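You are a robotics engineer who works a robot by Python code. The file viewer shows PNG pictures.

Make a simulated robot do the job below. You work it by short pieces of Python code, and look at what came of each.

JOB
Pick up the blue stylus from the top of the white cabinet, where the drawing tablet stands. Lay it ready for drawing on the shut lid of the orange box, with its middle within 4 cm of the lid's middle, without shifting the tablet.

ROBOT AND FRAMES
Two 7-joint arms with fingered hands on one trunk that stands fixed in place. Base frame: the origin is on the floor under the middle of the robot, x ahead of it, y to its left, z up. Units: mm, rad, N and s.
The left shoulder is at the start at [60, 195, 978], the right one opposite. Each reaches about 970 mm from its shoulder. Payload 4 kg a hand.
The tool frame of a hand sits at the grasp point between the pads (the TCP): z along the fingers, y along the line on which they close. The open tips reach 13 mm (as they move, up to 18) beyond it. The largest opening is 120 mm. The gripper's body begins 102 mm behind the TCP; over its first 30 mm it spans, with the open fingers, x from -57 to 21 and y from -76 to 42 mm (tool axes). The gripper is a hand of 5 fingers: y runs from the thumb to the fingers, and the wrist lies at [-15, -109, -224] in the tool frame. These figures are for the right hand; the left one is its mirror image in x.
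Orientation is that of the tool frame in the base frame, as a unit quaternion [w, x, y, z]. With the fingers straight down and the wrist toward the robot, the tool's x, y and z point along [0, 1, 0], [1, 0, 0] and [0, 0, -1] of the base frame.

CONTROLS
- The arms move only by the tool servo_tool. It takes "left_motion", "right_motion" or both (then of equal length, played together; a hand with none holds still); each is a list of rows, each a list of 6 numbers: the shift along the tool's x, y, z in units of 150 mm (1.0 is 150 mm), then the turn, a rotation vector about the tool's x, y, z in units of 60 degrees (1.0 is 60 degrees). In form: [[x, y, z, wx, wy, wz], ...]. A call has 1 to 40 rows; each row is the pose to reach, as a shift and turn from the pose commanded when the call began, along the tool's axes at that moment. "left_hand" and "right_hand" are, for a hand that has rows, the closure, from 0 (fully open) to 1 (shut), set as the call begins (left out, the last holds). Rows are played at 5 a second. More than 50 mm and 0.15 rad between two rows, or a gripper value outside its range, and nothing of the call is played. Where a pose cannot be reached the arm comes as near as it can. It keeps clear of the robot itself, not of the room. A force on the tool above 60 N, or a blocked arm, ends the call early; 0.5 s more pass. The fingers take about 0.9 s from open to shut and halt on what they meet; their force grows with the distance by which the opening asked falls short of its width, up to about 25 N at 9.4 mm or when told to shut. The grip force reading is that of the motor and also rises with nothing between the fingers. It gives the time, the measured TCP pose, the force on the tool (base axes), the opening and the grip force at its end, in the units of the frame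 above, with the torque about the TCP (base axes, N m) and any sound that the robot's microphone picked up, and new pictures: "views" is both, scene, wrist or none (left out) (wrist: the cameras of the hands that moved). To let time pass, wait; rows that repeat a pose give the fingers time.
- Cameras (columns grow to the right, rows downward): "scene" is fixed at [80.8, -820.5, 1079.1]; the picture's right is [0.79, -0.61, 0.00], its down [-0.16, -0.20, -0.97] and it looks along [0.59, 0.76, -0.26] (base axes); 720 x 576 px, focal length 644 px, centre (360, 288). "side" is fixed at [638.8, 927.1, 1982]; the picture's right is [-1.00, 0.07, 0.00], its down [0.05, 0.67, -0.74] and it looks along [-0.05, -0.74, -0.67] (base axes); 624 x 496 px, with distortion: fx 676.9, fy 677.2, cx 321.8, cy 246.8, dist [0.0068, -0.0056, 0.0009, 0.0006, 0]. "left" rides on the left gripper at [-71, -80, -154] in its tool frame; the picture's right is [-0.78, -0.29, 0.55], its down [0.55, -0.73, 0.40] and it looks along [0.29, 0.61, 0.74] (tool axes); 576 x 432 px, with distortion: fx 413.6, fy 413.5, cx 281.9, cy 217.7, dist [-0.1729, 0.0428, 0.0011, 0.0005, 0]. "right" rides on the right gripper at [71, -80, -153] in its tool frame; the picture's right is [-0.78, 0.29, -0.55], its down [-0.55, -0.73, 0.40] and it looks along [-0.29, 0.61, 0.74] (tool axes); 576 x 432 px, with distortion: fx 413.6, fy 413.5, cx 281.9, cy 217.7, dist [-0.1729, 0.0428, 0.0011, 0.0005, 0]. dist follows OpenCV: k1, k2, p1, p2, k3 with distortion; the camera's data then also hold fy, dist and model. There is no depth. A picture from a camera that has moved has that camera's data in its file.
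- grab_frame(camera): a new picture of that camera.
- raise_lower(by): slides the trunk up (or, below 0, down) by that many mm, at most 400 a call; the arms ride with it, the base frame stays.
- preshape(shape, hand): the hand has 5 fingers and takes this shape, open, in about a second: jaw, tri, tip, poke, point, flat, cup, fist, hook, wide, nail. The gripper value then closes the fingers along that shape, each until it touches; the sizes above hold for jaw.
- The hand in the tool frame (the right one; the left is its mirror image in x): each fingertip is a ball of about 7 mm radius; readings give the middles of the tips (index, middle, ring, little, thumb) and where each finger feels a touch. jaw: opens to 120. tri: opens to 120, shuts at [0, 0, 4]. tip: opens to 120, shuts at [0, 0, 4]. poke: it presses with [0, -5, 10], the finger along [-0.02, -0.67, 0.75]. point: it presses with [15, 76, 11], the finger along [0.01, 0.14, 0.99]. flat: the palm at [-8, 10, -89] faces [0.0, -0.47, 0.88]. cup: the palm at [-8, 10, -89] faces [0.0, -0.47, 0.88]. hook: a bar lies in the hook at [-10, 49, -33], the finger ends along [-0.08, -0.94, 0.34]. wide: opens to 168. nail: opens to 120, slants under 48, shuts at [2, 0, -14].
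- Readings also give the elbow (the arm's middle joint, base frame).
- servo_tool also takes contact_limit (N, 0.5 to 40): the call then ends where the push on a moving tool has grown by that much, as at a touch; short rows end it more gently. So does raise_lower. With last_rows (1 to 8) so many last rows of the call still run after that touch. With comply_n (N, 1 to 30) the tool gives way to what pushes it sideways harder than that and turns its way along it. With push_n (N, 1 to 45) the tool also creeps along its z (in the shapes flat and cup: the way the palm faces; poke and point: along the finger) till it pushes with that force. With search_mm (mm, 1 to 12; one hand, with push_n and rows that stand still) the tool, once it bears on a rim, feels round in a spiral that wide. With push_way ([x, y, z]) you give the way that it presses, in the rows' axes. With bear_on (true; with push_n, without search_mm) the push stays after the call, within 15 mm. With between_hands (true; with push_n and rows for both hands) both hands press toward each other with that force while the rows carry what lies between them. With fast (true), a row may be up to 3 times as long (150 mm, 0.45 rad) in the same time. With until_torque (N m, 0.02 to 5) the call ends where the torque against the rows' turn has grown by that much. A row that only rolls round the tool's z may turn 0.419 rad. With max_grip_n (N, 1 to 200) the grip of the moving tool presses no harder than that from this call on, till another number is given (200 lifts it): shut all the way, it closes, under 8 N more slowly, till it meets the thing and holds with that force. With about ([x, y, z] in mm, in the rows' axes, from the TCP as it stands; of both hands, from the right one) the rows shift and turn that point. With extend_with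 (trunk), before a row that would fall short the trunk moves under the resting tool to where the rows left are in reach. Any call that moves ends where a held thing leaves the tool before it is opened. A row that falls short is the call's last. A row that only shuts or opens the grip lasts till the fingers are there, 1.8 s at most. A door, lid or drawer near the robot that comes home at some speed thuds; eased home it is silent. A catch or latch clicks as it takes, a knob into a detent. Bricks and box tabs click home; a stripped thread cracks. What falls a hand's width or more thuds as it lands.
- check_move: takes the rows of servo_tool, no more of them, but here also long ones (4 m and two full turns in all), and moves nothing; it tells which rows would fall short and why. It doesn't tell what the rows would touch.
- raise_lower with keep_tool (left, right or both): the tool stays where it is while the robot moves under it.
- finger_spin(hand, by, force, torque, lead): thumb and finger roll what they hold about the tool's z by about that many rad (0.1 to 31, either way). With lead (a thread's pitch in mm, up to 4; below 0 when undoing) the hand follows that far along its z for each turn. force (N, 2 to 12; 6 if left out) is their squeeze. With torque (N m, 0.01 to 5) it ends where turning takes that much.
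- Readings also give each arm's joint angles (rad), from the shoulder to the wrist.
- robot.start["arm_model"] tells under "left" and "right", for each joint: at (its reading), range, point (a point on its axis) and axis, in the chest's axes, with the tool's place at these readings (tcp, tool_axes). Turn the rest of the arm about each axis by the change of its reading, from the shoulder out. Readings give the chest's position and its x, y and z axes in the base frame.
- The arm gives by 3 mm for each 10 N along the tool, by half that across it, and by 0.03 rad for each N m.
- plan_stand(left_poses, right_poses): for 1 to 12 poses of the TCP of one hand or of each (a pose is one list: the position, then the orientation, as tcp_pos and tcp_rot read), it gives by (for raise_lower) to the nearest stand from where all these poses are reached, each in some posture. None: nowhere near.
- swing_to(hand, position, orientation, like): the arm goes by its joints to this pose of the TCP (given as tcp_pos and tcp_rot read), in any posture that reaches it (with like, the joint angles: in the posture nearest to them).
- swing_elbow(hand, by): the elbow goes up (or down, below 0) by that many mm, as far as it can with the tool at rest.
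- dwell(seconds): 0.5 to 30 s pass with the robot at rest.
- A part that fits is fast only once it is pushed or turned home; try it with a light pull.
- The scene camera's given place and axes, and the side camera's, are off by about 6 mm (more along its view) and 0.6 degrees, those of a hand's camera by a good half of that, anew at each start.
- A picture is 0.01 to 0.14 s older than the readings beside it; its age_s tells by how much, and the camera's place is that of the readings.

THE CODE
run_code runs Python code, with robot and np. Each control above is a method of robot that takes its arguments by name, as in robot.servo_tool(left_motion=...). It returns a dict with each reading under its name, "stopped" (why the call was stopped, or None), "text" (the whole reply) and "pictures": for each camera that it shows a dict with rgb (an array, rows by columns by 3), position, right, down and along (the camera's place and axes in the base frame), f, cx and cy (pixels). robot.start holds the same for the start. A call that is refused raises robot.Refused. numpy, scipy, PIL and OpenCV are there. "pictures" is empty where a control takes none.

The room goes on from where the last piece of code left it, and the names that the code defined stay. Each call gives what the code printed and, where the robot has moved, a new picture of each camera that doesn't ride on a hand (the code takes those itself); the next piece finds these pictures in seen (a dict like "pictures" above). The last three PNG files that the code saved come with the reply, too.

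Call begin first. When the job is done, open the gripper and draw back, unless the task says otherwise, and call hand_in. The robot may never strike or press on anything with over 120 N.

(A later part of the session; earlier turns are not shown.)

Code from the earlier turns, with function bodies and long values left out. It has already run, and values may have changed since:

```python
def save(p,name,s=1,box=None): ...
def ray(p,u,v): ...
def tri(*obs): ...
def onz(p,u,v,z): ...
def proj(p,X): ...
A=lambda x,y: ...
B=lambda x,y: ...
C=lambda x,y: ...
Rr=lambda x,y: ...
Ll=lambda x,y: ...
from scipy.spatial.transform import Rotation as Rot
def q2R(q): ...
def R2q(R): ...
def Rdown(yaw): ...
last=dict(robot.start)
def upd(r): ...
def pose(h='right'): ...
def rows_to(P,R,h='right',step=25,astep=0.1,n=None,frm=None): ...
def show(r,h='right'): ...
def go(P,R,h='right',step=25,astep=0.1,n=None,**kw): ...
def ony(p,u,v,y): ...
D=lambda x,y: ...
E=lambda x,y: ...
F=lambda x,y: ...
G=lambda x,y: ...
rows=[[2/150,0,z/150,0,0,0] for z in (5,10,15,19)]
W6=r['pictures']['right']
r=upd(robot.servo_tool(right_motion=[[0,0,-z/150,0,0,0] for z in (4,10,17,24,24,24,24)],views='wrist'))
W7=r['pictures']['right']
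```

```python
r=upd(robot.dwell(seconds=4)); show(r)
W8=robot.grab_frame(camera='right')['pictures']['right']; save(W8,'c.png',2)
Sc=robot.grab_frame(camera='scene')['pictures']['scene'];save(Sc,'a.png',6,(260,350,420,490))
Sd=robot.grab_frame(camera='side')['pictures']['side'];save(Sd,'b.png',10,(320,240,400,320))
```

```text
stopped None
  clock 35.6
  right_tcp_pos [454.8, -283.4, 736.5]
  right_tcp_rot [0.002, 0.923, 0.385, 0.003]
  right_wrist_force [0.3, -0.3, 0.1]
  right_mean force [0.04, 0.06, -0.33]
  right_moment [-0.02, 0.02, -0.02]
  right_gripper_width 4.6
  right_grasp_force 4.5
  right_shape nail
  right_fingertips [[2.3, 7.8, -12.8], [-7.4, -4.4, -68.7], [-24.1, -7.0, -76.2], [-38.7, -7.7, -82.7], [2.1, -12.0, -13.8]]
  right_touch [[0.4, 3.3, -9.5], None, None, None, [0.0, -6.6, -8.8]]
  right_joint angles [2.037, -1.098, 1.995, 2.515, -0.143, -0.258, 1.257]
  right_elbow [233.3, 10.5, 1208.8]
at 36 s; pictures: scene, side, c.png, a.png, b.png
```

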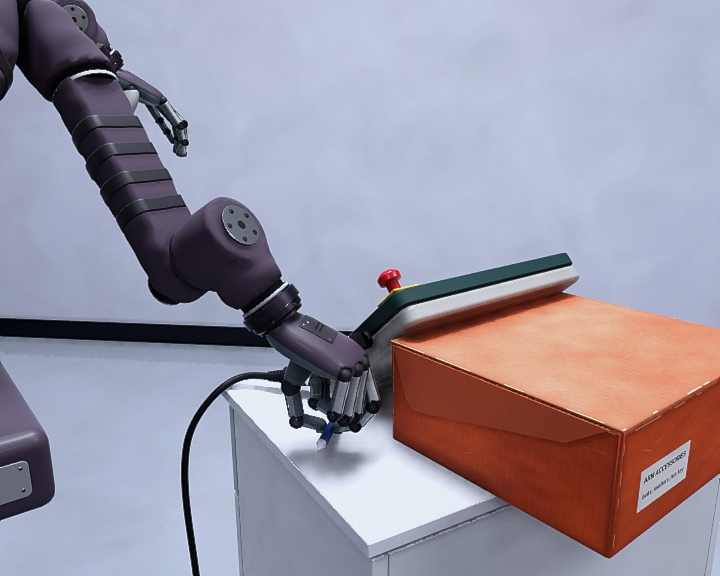

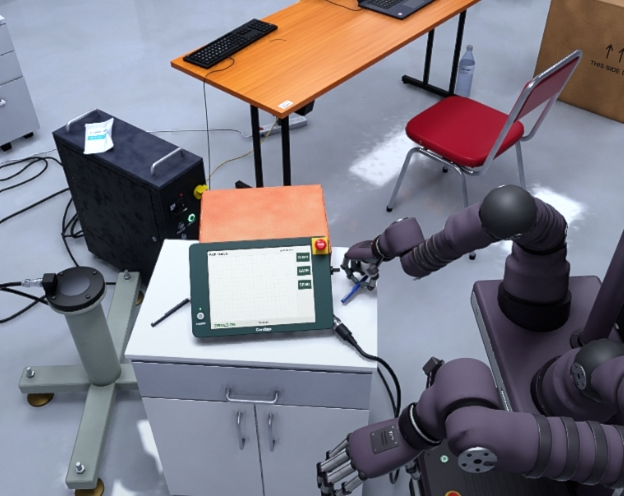

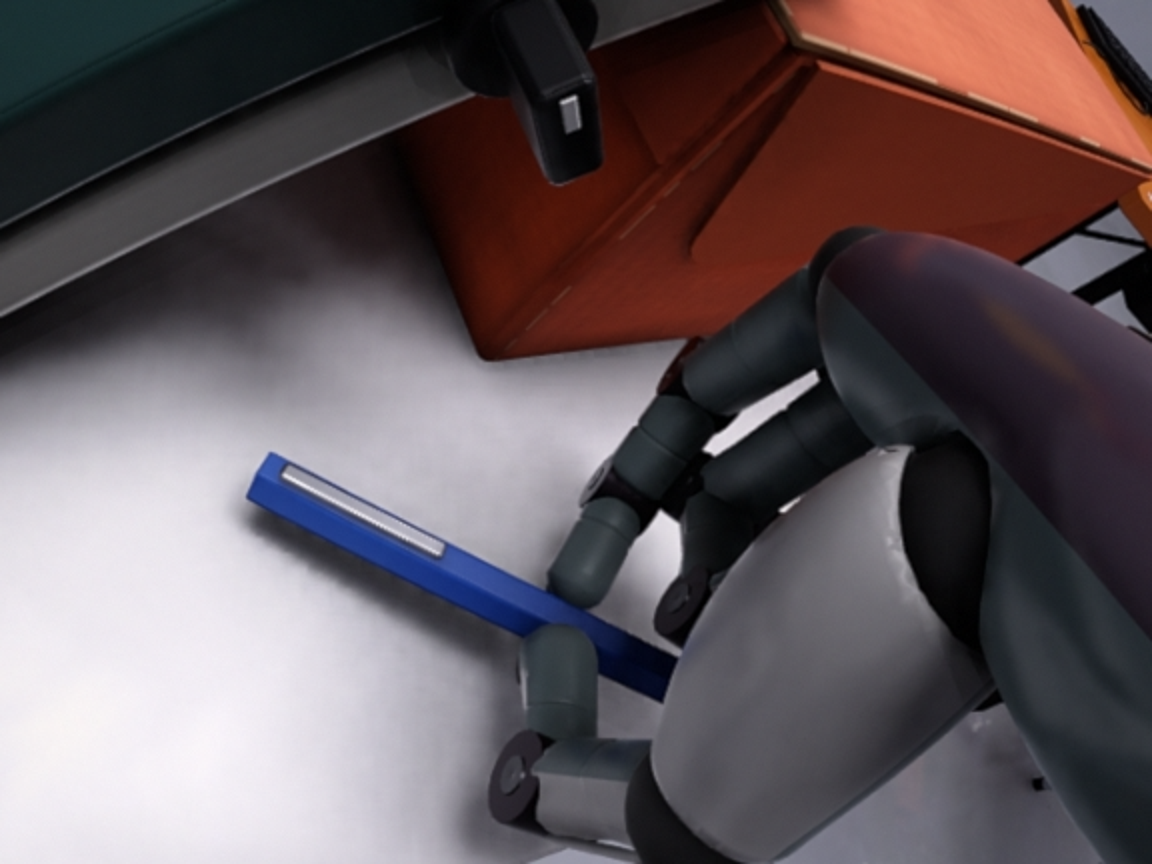

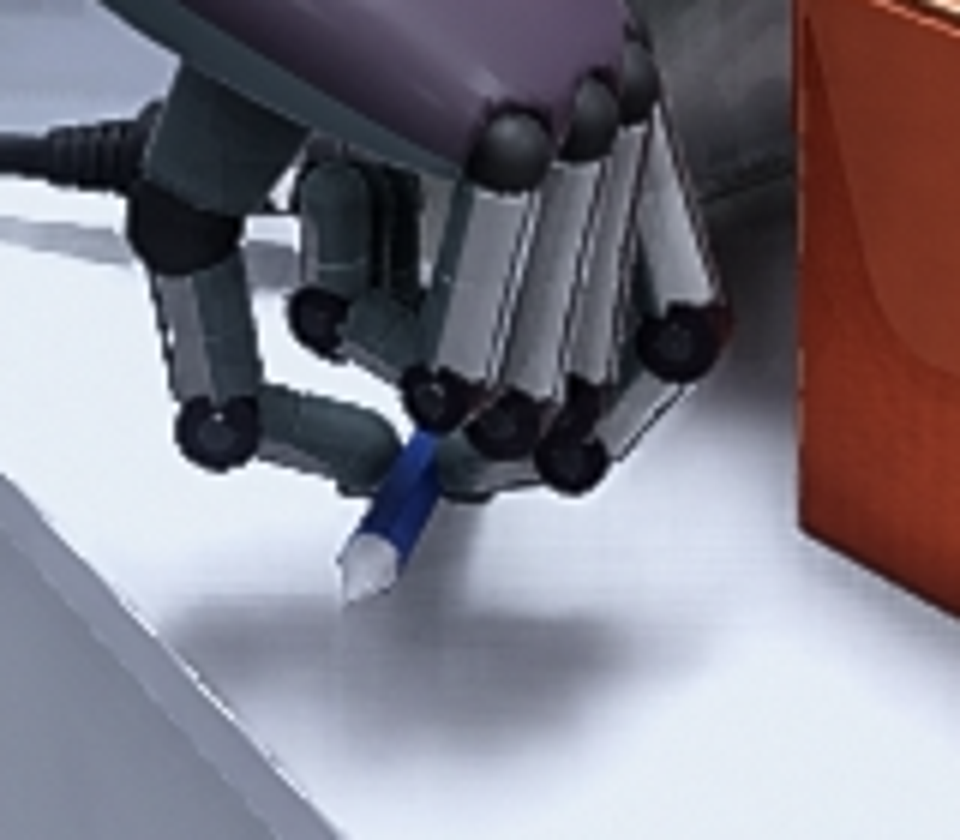

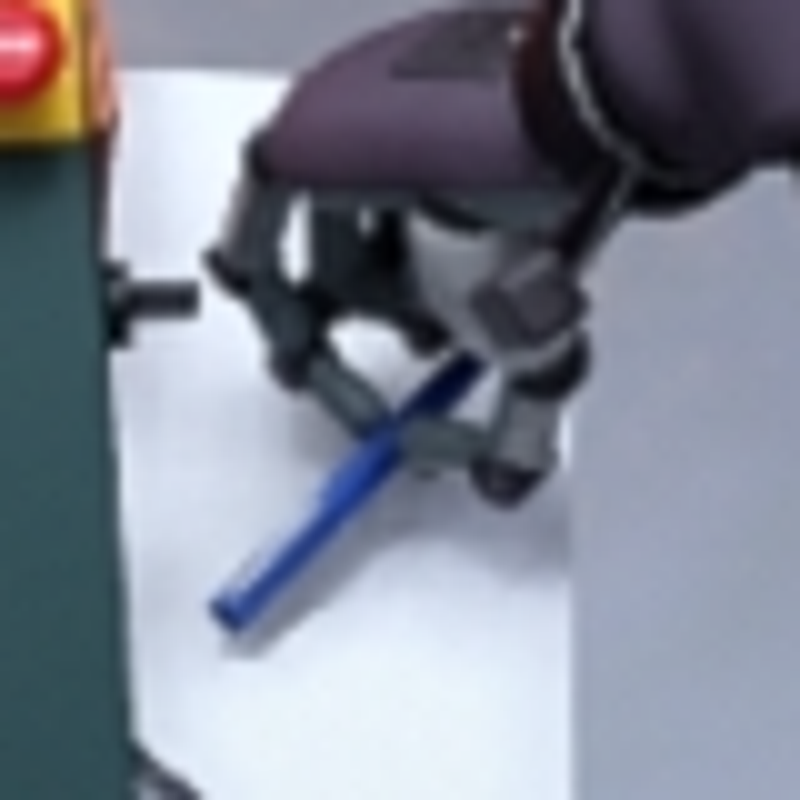

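```python
H=lambda x,y:(W8,(x+.5)/2-.5,(y+.5)/2-.5)
p,R=pose()
X,e=tri(H(260,476),(Sd,320+22.8-.45,240+61.5-.45));print(X,e,R.T@(X-p))
print('ref',tri(G(238,488),B(777,469)))
# length-constraint solution with grip point
g=p+R@np.array([1,-2,-8.])
for z in range(720,748,3):
    X=onz(*H(260,476),z);print(z,X,np.linalg.norm(X-g).round(1))
for z in range(745,765,3):
    X=onz(Sc,260+348/6,350+600/6,z);print(z,X,np.linalg.norm(X-g).round(1))
```

```text
[ 503.4 -238.2  729.6] [3.2, 3.2] [66.28574988  2.6904129   7.18129802]
ref (array([ 503.7, -237.6,  719.1]), [3.7, 3.7])
720 [ 503.9 -239.3  720. ] 69.6
723 [ 502.8 -238.3  723. ] 68.5
726 [ 501.8 -237.2  726. ] 67.6
729 [ 500.8 -236.1  729. ] 66.8
732 [ 499.8 -235.1  732. ] 66.2
735 [ 498.8 -234.   735. ] 65.8
738 [ 497.8 -232.9  738. ] 65.6
741 [ 496.7 -231.9  741. ] 65.4
744 [ 495.7 -230.8  744. ] 65.5
747 [ 494.7 -229.7  747. ] 65.7
745 [ 417.3 -317.9  745. ] 51.9
748 [ 414.3 -322.4  748. ] 57.3
751 [ 411.3 -326.9  751. ] 62.8
754 [ 408.3 -331.4  754. ] 68.5
757 [ 405.3 -335.9  757. ] 74.3
760 [ 402.2 -340.4  760. ] 80.1
763 [ 399.2 -345.   763. ] 86.1
at 36 s; pictures: none, as the robot has not moved
```

```python
def blue_stats(p):
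    a=np.array(p['rgb']).astype(int)
    m=(a[...,2]>a[...,0]+45)&(a[...,2]>a[...,1]+25)
    m[:180]=0; m[:,265:]=0
    ys,xs=np.nonzero(m); P=np.c_[xs,ys].astype(float); c=P.mean(0)
    u=np.linalg.svd(P-c,full_matrices=False)[2][0]; u*=np.sign(u[0]); t=(P-c)@u
    return (c+u*np.percentile(t,0.5)).round(1),round(float(np.degrees(np.arctan2(u[1],u[0]))),2)
print([blue_stats(w) for w in (W6,W7,W8)])
for i in range(3):
    r=upd(robot.dwell(seconds=4))
    w=robot.grab_frame(camera='right')['pictures']['right']
    print(r['right_gripper_width'],r['right_grasp_force'],r['right_fingertips'][0],r['right_fingertips'][4],r.get('right_touch'),r['right_mean force'],blue_stats(w))
save(w,'c.png',2)
Sc=robot.grab_frame(camera='scene')['pictures']['scene'];save(Sc,'a.png',6,(260,350,420,490))
```

```text
[(array([134.7, 223.8]), 30.4), (array([124., 242.]), 25.18), (array([126.2, 241.2]), 25.41)]
4.6 5.0 [2.3, 7.8, -12.8] [2.1, -12.0, -13.8] [[0.9, 3.2, -8.4], None, None, None, [0.1, -7.0, -9.1]] [0.11, -0.02, -0.12] (array([126.1, 241.2]), 25.42)
4.6 4.9 [2.3, 7.8, -12.8] [2.1, -12.0, -13.8] [[1.5, 3.7, -8.8], None, None, None, [0.3, -7.2, -9.1]] [-0.09, 0.09, -0.22] (array([126.2, 241.3]), 25.41)
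4.6 5.1 [2.3, 7.8, -12.8] [2.1, -12.0, -13.8] [[1.0, 3.6, -8.9], None, None, None, [0.3, -7.8, -8.6]] [0.0, 0.01, -0.05] (array([126.2, 241.3]), 25.41)
at 48 s; pictures: scene, side, c.png, a.png
```

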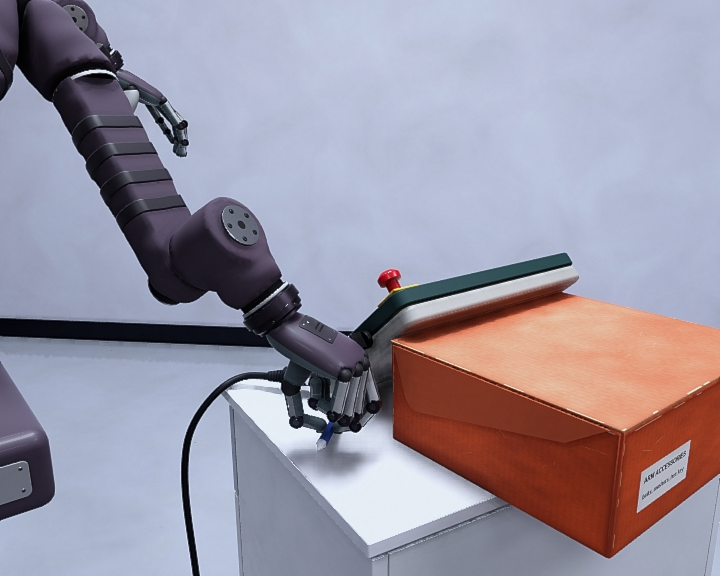

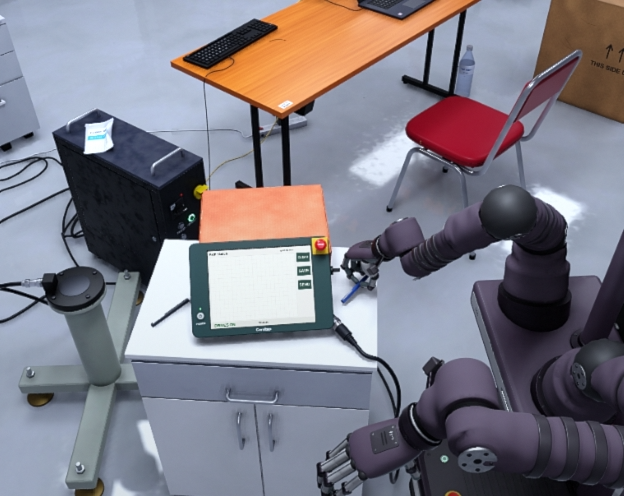

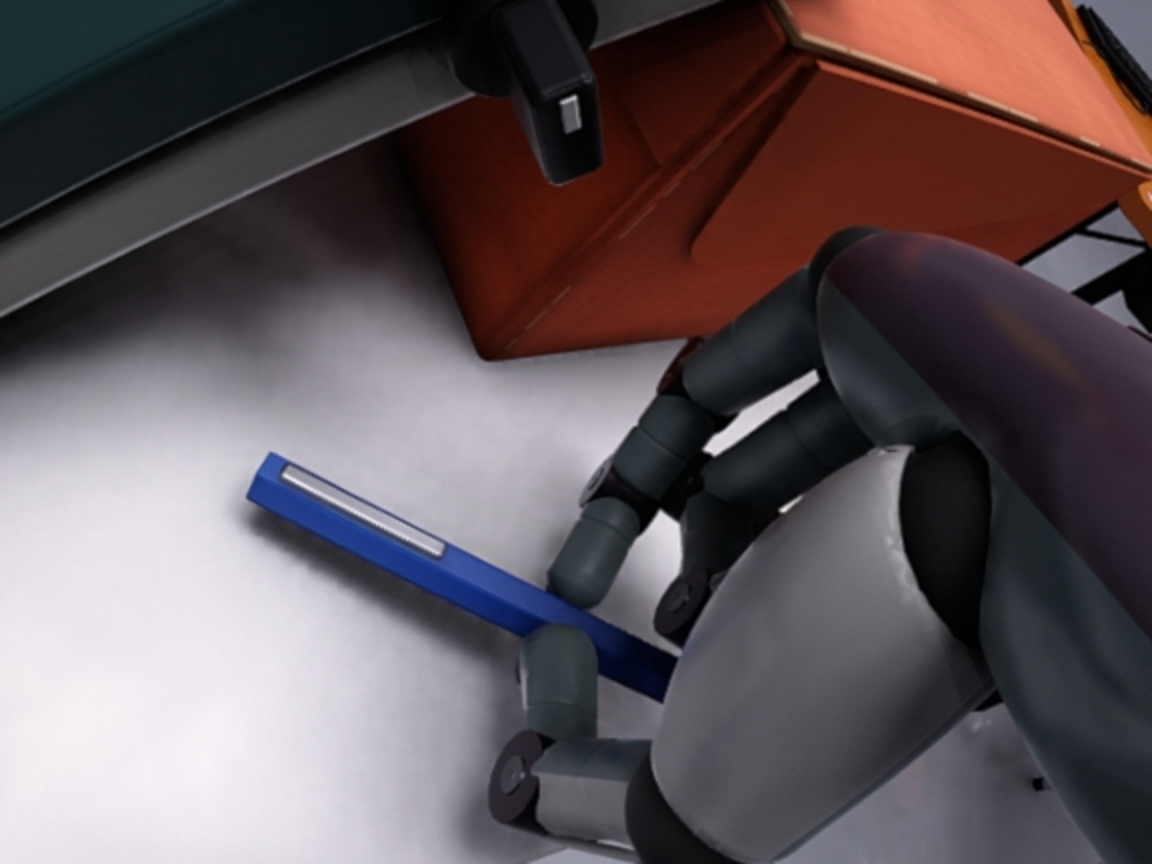

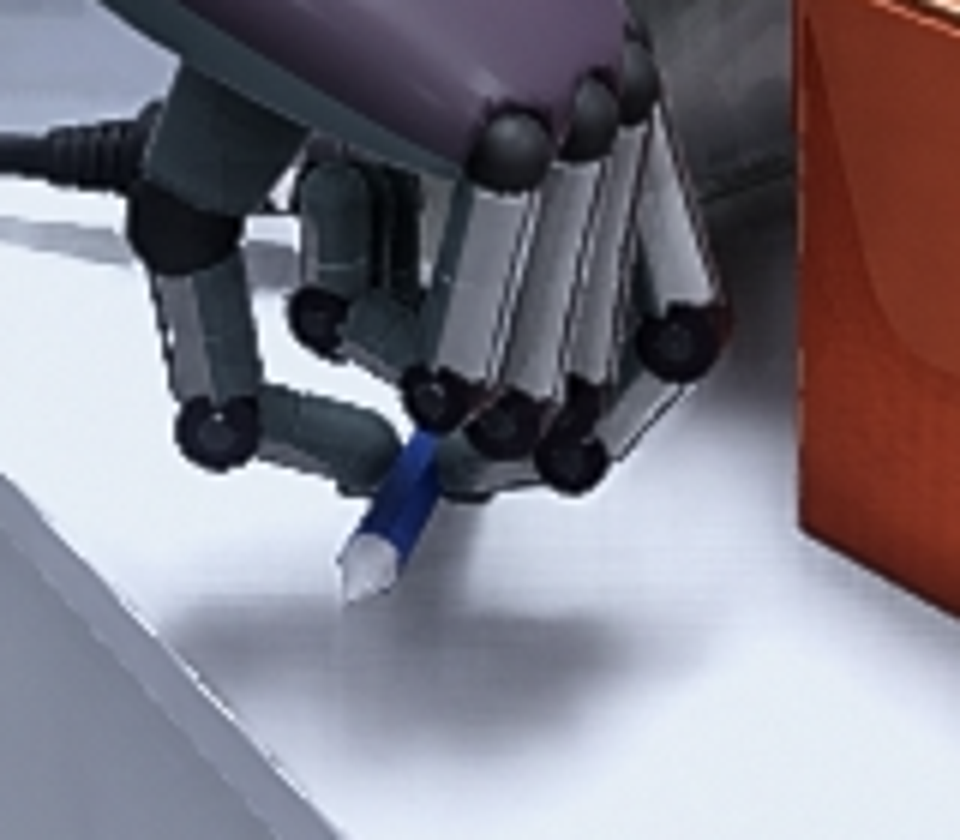

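```python
def held():
    w=robot.grab_frame(camera='right')['pictures']['right']
    print('held',last['right_tcp_pos'],last['right_gripper_width'],last['right_grasp_force'],last.get('right_touch'),blue_stats(w)); return w
p,Rh=pose()
r=go([452,-305,750],Rh,step=7); print(r['stopped']); w=held(); save(w,'c.png',1.5)
print(robot.check_move(right_motion=rows_to([452,-305,880],Rh,n=4)+rows_to([500,-400,880],Rh,n=1)+rows_to([694,-441,880],Rh,n=1)+rows_to([694,-441,830],Rh,n=1))['text'])
```

```text
None
held [450.4, -306.1, 750.8] 4.6 4.8 [[1.2, 3.4, -9.7], None, None, None, [-0.5, -7.5, -8.7]] (array([126.2, 241.5]), 25.29)
right hand would fall short: row 6, 7 (row 6: joint 1 at its end (1 is at the shoulder); short by 137.0 mm and 0.0 rad; another posture of the arm reaches the last pose; with extend_with the robot looks for a place from which the rows are in reach)
right fingertips at the last pose, as now bent (base frame): [[703.0, -444.0, 841.0], [686.0, -442.0, 897.0], [674.0, -452.0, 903.0], [663.0, -462.0, 910.0], [689.0, -430.0, 842.0]]
at 49 s; pictures: scene, side, c.png
```

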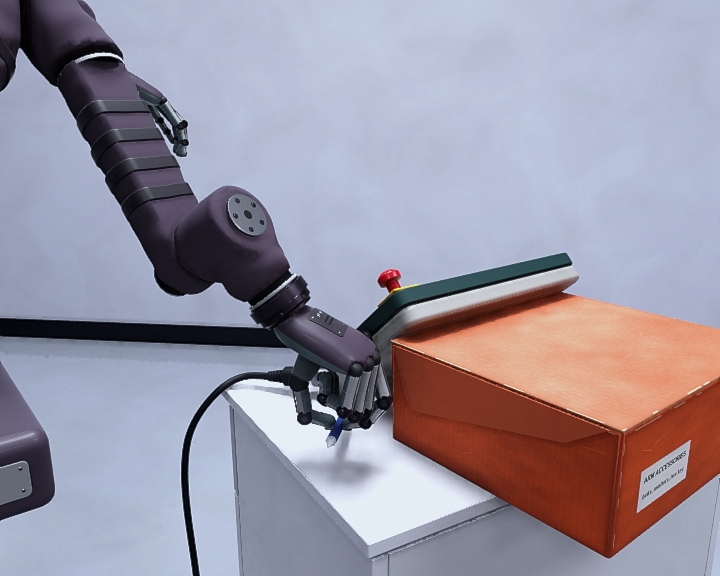

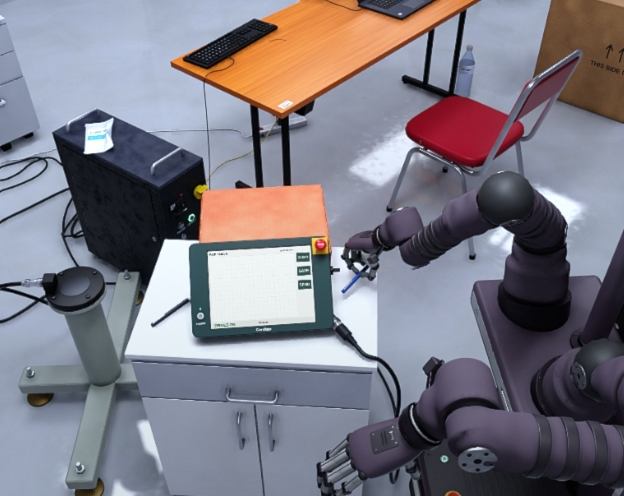

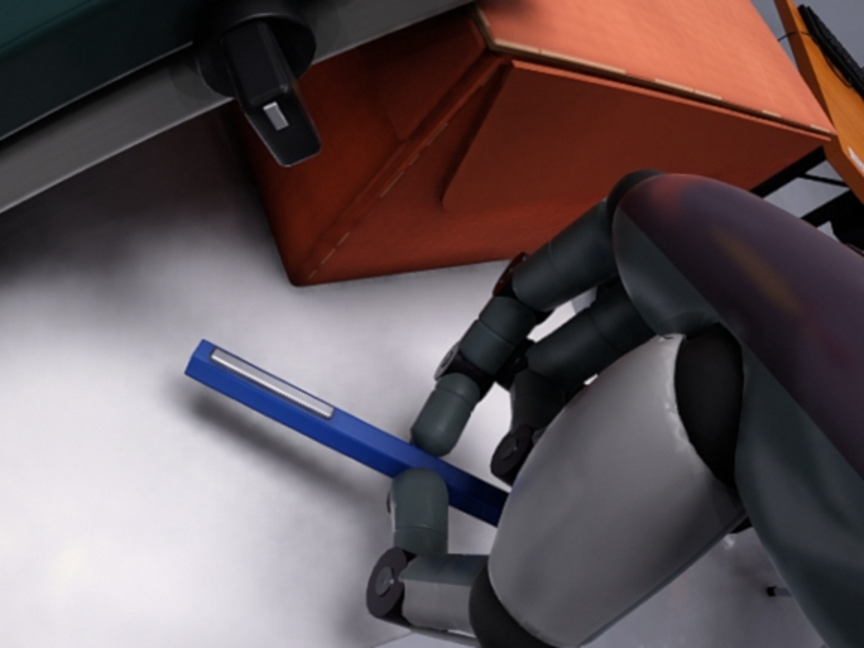

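```python
def path(wps,step=25,astep=0.1):
    p0,R0_=pose(); rows=[];pp,RR=p0,R0_
    for P,R in wps:
        P=np.array(P,float); w=Rot.from_matrix(RR.T@R).as_rotvec()
        n=int(max(1,np.ceil(np.linalg.norm(P-pp)/step),np.ceil(np.linalg.norm(w)/astep)))
        for i in range(1,n+1):
            Pi=pp+(P-pp)*i/n; Ri=RR@Rot.from_rotvec(w*i/n).as_matrix()
            rows+=rows_to(Pi,Ri,n=1,frm=(p0,R0_))
        pp,RR=P,R
    return rows
for yaw in (-44.5,-30,-15,0,15,30):
    Ry=Rdown(np.radians(yaw))
    rows=path([([445,-340,770],Rh),([445,-340,885],Rh),([490,-420,885],Ry),([694,-441,885],Ry),([694,-441,830],Ry)])
    print(yaw,len(rows),robot.check_move(right_motion=rows)['text'].split('\n')[0])
```

```text
-44.5 23 right hand would fall short: row 14, 15, 16, 17, 18, 19, 20, 21, 22, 23 (row 14: joint 1 at its end (1 is at the shoulder); short by 10.0 mm and 0.0 rad; another posture of the arm reaches the last pose; with extend_with the robot looks for a place from which the rows are in reach)
-30 23 right hand would fall short: row 14, 15, 16, 17, 18, 19, 20, 21, 22, 23 (row 14: joint 1 at its end (1 is at the shoulder); short by 22.0 mm and 0.0 rad; another posture of the arm reaches the last pose; with extend_with the robot looks for a place from which the rows are in reach)
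-15 25 every row is in reach
0 27 every row is in reach
15 30 every row is in reach
30 33 every row is in reach
at 49 s; pictures: scene, side
```

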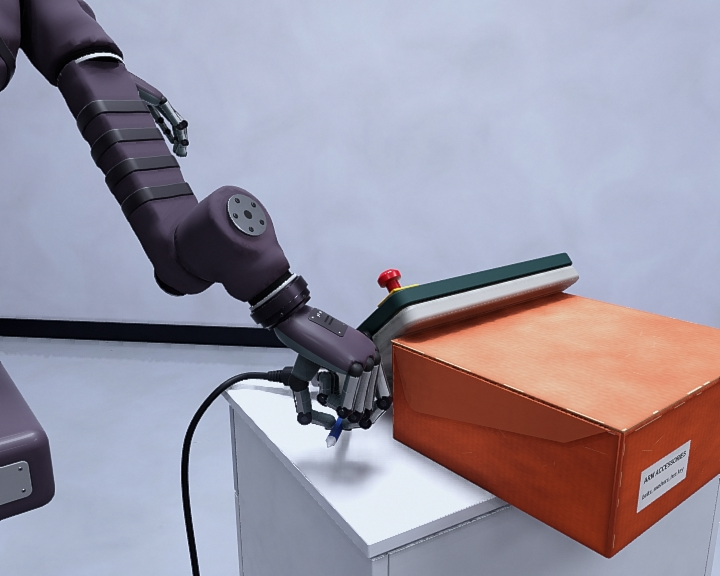

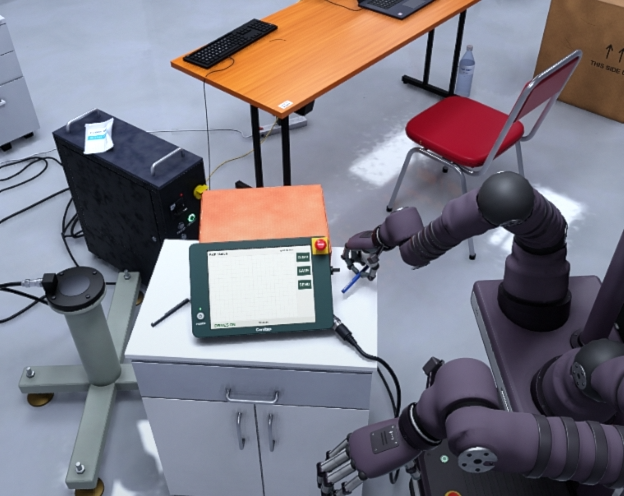

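```python
rows=path([([448,-335,762],Rh),([448,-335,885],Rh)],step=10)
print(len(rows),robot.check_move(right_motion=rows)['text'].split('\n')[0])
r=upd(robot.servo_tool(right_motion=rows)); show(r); w=held(); save(w,'c.png',1.5)
for yaw in (-15,0,15):
    Ry=Rdown(np.radians(yaw))
    rows=path([([490,-415,885],Ry),([694,-441,885],Ry),([694,-441,830],Ry)],step=15,astep=0.07)
    print(yaw,len(rows),robot.check_move(right_motion=rows)['text'].split('\n')[0])
```

```text
17 every row is in reach
stopped None
  clock 52.7
  right_tcp_pos [448.6, -336.6, 884.2]
  right_tcp_rot [0.002, 0.923, 0.385, 0.003]
  right_wrist_force [-0.5, 0.3, 0.1]
  right_moment [-0.04, 0.0, 0.03]
  right_gripper_width 4.6
  right_grasp_force 4.6
  right_shape nail
  right_fingertips [[2.3, 7.8, -12.8], [-7.4, -4.4, -68.7], [-24.1, -7.0, -76.2], [-38.7, -7.7, -82.7], [2.1, -12.0, -13.8]]
  right_touch [[0.6, 3.4, -9.5], None, None, None, [0.9, -6.7, -9.4]]
  right_joint angles [1.669, -0.681, 1.471, 2.459, -0.361, 0.162, 1.031]
  right_elbow [119.7, -88.3, 1309.7]
  right joints allow a turn about the tool's z of [1.92, -0.524]
held [448.6, -336.6, 884.2] 4.6 4.6 [[0.6, 3.4, -9.5], None, None, None, [0.9, -6.7, -9.4]] (array([126.3, 241.8]), 25.11)
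-15 26 every row is in reach
0 30 every row is in reach
15 33 every row is in reach
at 53 s; pictures: scene, side, c.png
```

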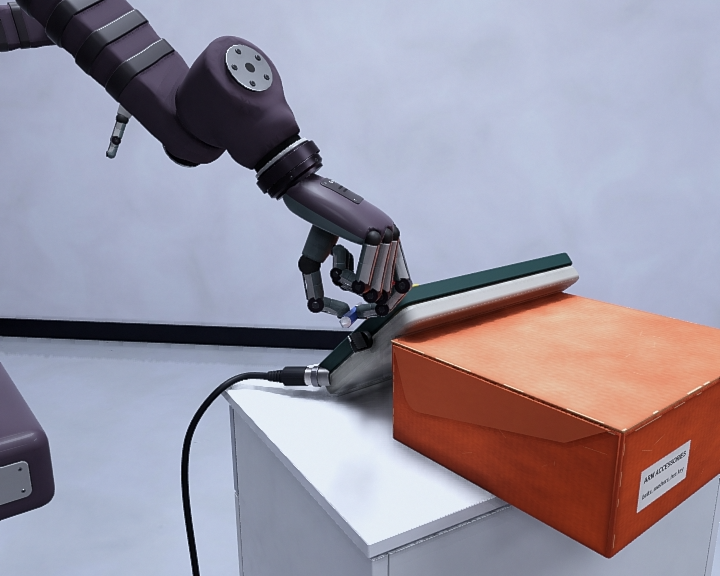

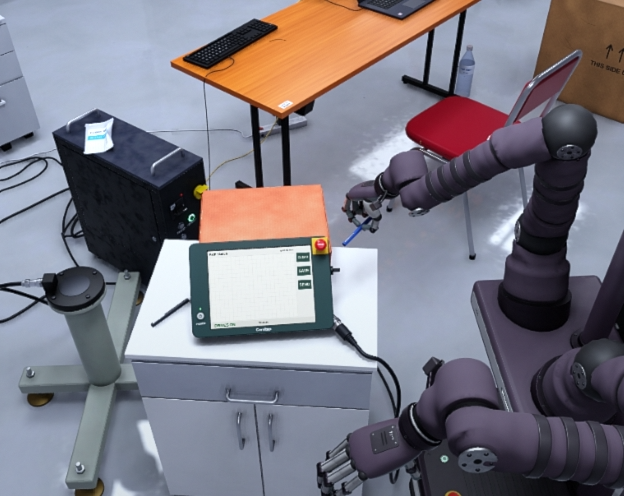

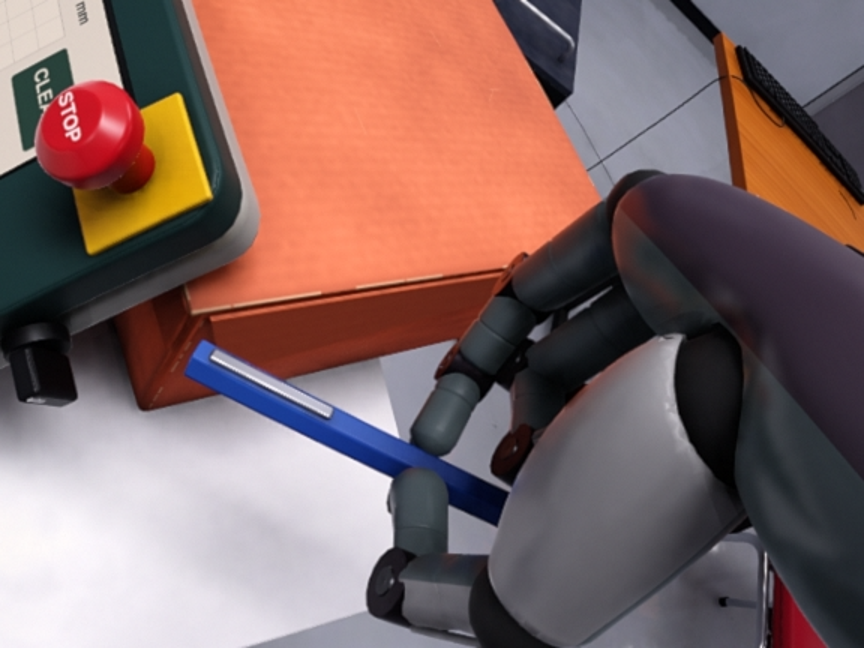

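```python
R1=Rdown(0.0)
rows=path([([495,-415,885],R1),([560,-441,883],R1),([692,-441,880],R1)],step=13,astep=0.06)
c=robot.check_move(right_motion=rows)['text'].split('\n')[0]; print(len(rows),c)
if c.startswith('every'):
    r=upd(robot.servo_tool(right_motion=rows)); show(r); w=held(); save(w,'c.png',2); W9=w
```

```text
31 every row is in reach
stopped None
  clock 60.0
  right_tcp_pos [694.1, -438.8, 877.3]
  right_tcp_rot [-0.003, 0.707, 0.707, -0.002]
  right_wrist_force [0.8, 0.1, 0.1]
  right_moment [0.03, -0.01, -0.04]
  right_gripper_width 4.7
  right_grasp_force 5.6
  right_shape nail
  right_fingertips [[2.3, 7.8, -12.8], [-7.4, -4.4, -68.7], [-24.1, -7.0, -76.2], [-38.7, -7.7, -82.7], [2.1, -12.0, -13.8]]
  right_touch [[-0.5, 3.1, -8.8], None, None, None, [1.2, -7.4, -8.6]]
  right_joint angles [0.784, 0.579, 0.723, 1.539, -0.949, 0.578, 0.267]
  right_elbow [233.5, -418.9, 1191.4]
  right joints allow a turn about the tool's z of [2.269, -1.222]
held [694.1, -438.8, 877.3] 4.7 5.6 [[-0.5, 3.1, -8.8], None, None, None, [1.2, -7.4, -8.6]] (array([127.1, 241.3]), 25.45)
at 60 s; pictures: scene, side, c.png
```

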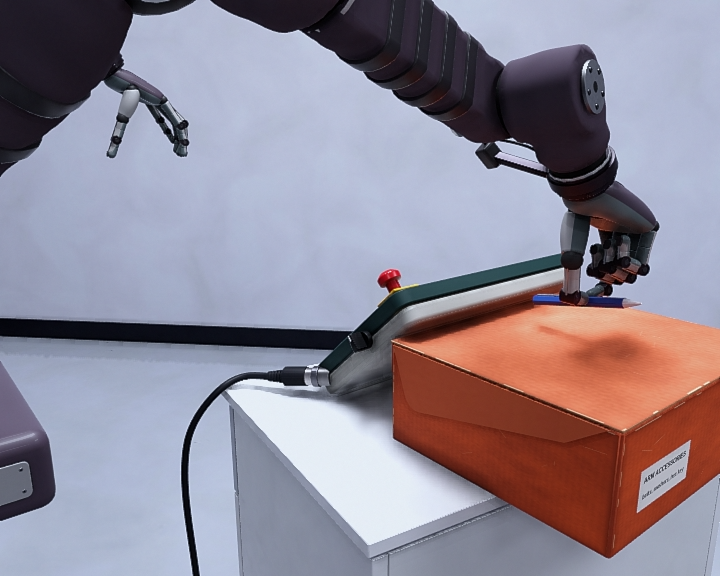

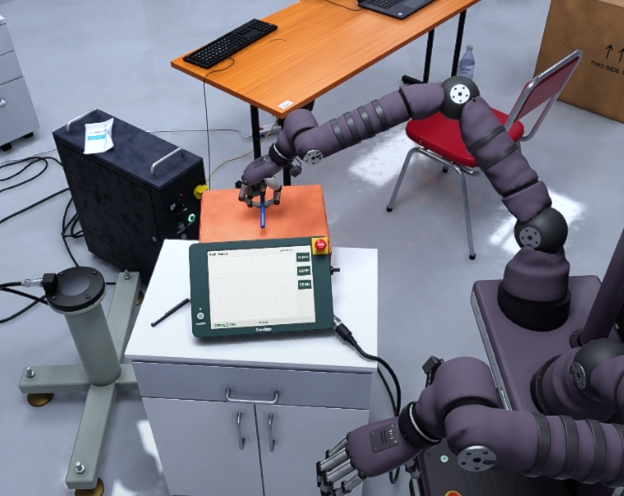

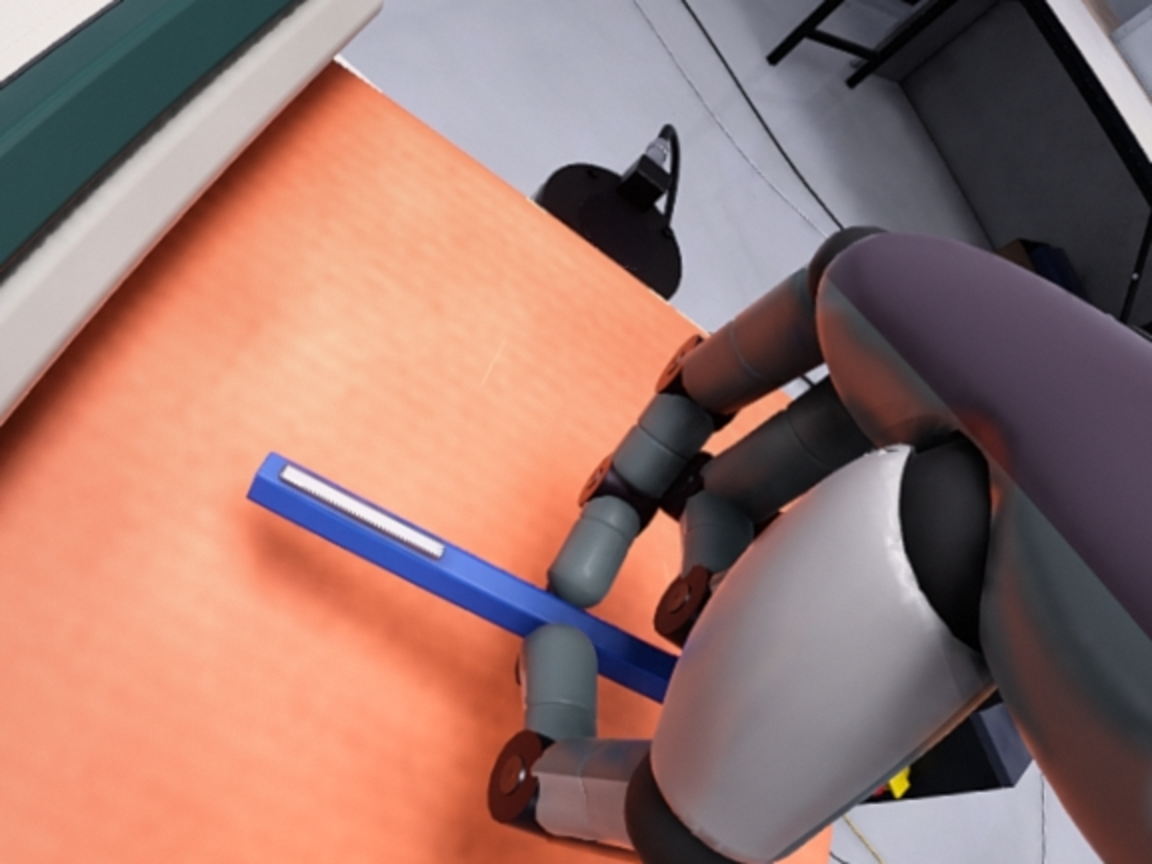

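```python
save(seen['scene'],'a.png',6,(510,240,670,380))
I=lambda x,y:(W9,(x+.5)/2-.5,(y+.5)/2-.5)
p,R=pose()
def onx(p_,u,v,x):
    o,d=ray(p_,u,v);return (o+d*(x-o[0])/d[0]).round(1)
print('back',tri(I(260,476),(seen['scene'],532.5,299)),onx(seen['scene'],532.5,299,692))
print('tip',onx(seen['scene'],641,304,692))
print('far edge',onz(*I(340,62),837),onz(*I(700,333),837), 'right edge',onz(*I(831,845),837))
R2=R1@Rot.from_rotvec([0,np.radians(8),0]).as_matrix()
r=go([695,-441,850],R2,step=6,contact_limit=2,views='wrist'); show(r)
W10=r['pictures']['right'];save(W10,'c.png',1.5); print(blue_stats(W10))
Sc=robot.grab_frame(camera='scene')['pictures']['scene'];save(Sc,'b.png',6,(510,240,670,380))
```

```text
back (array([ 690. , -370.7,  872.5]), [0.9, 0.9]) [ 692.  -368.2  871.3]
tip [ 692.  -500.7  895.7]
far edge [ 854.3 -313.2  837. ] [ 856.7 -479.8  837. ] right edge [ 697.4 -583.5  837. ]
stopped None
  clock 61.6
  right_tcp_pos [693.8, -441.8, 850.4]
  right_tcp_rot [-0.049, 0.704, 0.706, 0.051]
  right_wrist_force [0.6, 0.0, -0.5]
  right_moment [-0.02, 0.0, 0.01]
  right_gripper_width 4.6
  right_grasp_force 5.3
  right_shape nail
  right_fingertips [[2.3, 7.8, -12.8], [-7.4, -4.4, -68.7], [-24.1, -7.0, -76.2], [-38.7, -7.7, -82.7], [2.1, -12.0, -13.8]]
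  right_touch [[-0.7, 3.5, -8.7], None, None, None, [0.8, -7.8, -9.4]]
  right_joint angles [0.883, 0.667, 0.824, 1.478, -0.819, 0.579, 0.141]
  right_elbow [230.7, -440.9, 1165.3]
  right joints allow a turn about the tool's z of [2.094, -1.047]
(array([128.2, 242. ]), 25.49)
at 62 s; pictures: scene, side, a.png, c.png, b.png
```

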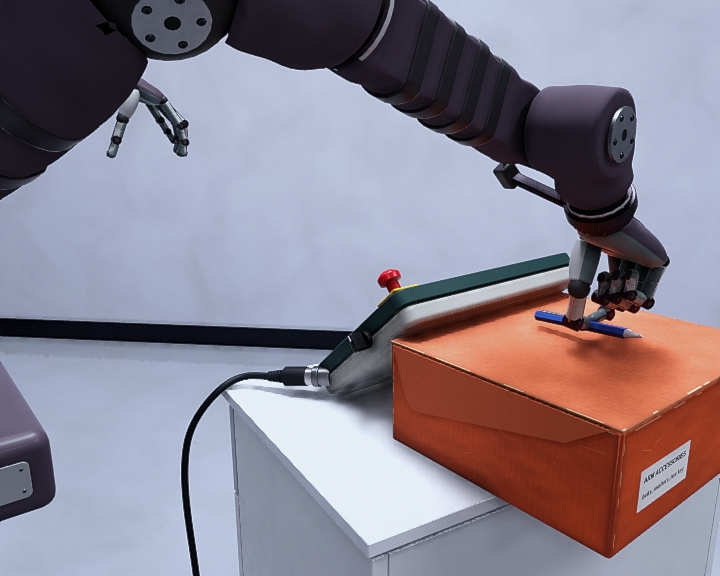

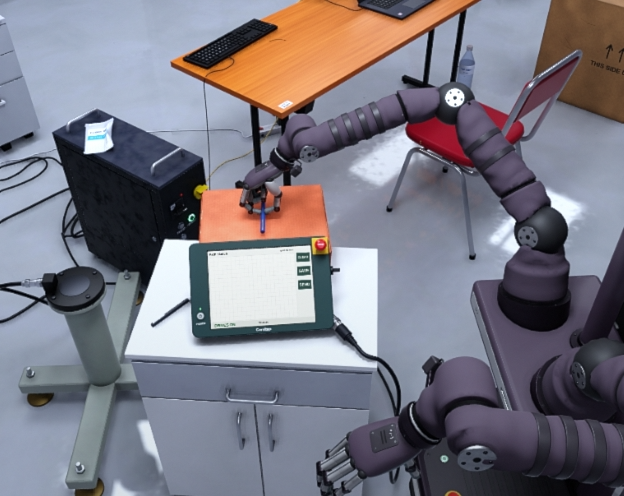

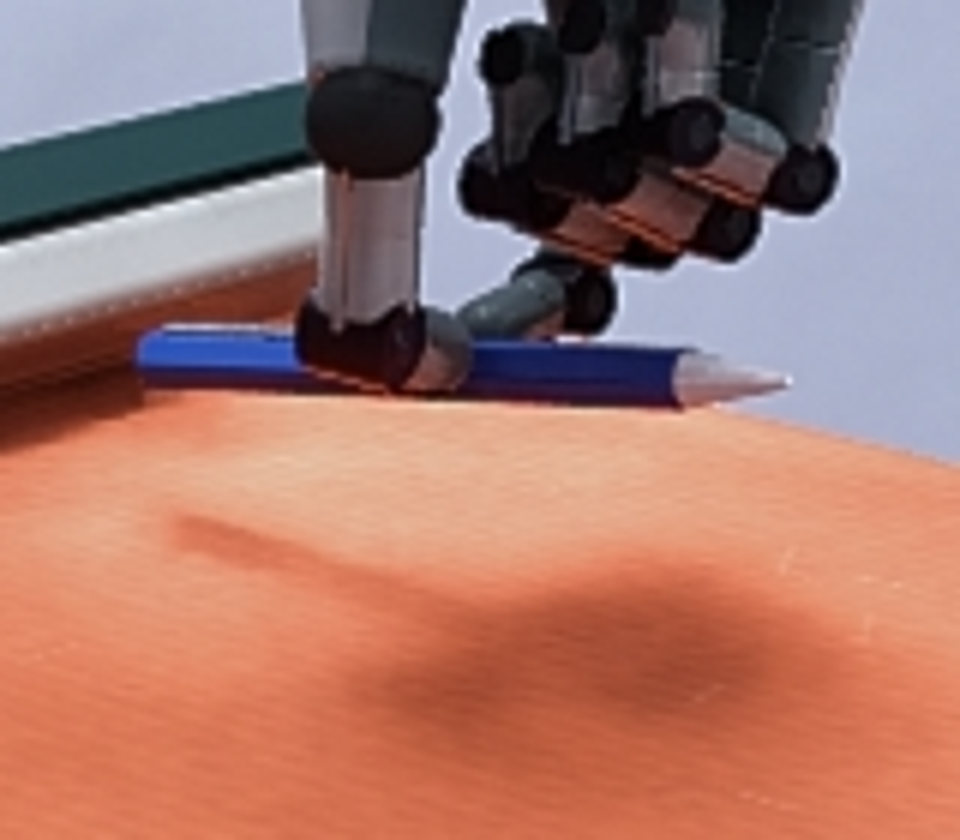

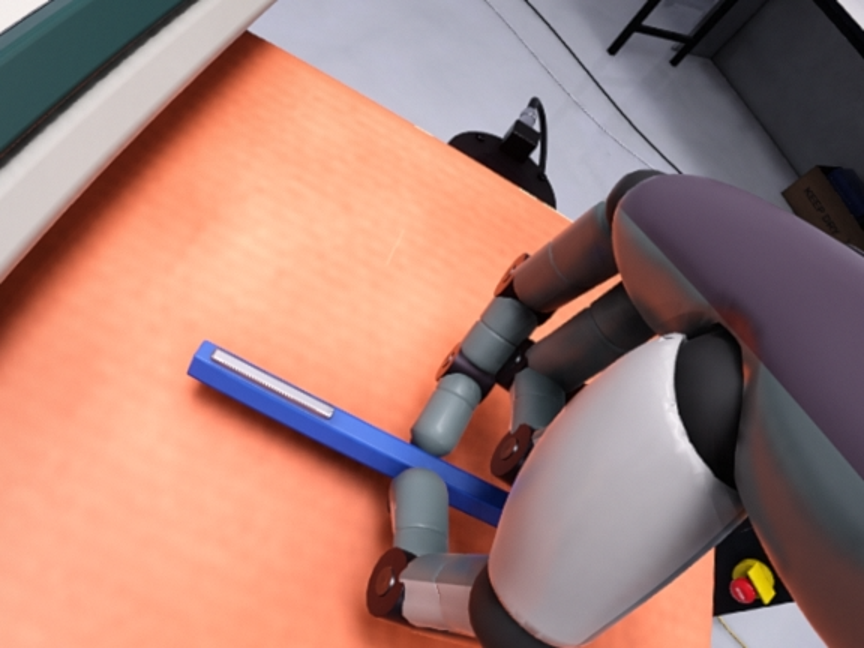

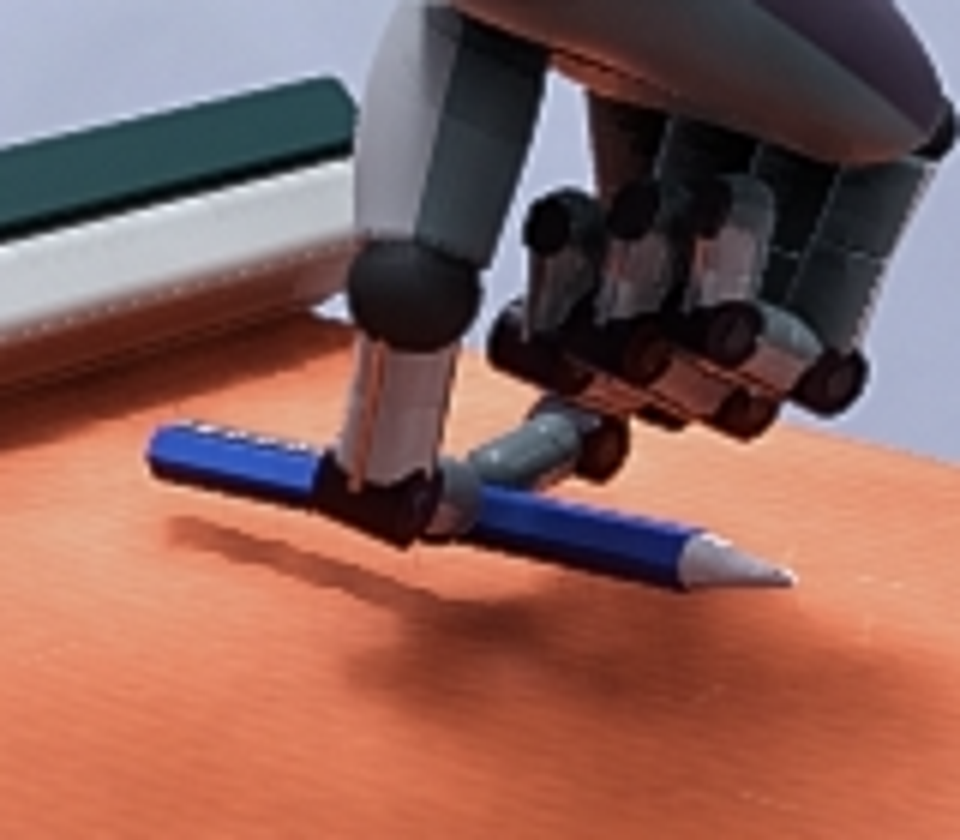

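```python
p,R=pose()
r=go(p+[0,0,-18],R,step=1.0,contact_limit=1.2,views='wrist'); show(r)
W11=r['pictures']['right'];save(W11,'c.png',1.5); print(blue_stats(W11))
r=upd(robot.dwell(seconds=1)); print(r['right_mean force'],r['right_tcp_pos'])
Sc=robot.grab_frame(camera='scene')['pictures']['scene'];save(Sc,'b.png',6,(510,240,670,380))
```

```text
stopped stopped in row 16 (right hand): the force on the tool changed by as much as was asked; the commanded pose now lies on the row's line, as far along as the tool got
  clock 65.2
  right_tcp_pos [692.8, -440.3, 838.0]
  right_tcp_rot [-0.049, 0.704, 0.706, 0.05]
  right_wrist_force [0.0, -0.3, 0.0]
  right_moment [0.01, -0.01, -0.04]
  right_gripper_width 4.6
  right_grasp_force 5.0
  right_shape nail
  right_fingertips [[2.3, 7.8, -12.8], [-7.4, -4.4, -68.7], [-24.1, -7.0, -76.2], [-38.7, -7.7, -82.7], [2.1, -12.0, -13.8]]
  right_touch [[1.4, 3.2, -8.5], None, None, None, [-0.4, -7.1, -9.2]]
  right_joint angles [0.878, 0.677, 0.799, 1.494, -0.827, 0.548, 0.148]
  right_elbow [236.4, -439.1, 1162.5]
  right joints allow a turn about the tool's z of [2.094, -1.047]
(array([129.1, 237.6]), 27.07)
[-0.02, 0.2, 0.23] [693.2, -440.3, 838.1]
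at 66 s; pictures: scene, side, c.png, b.png
```

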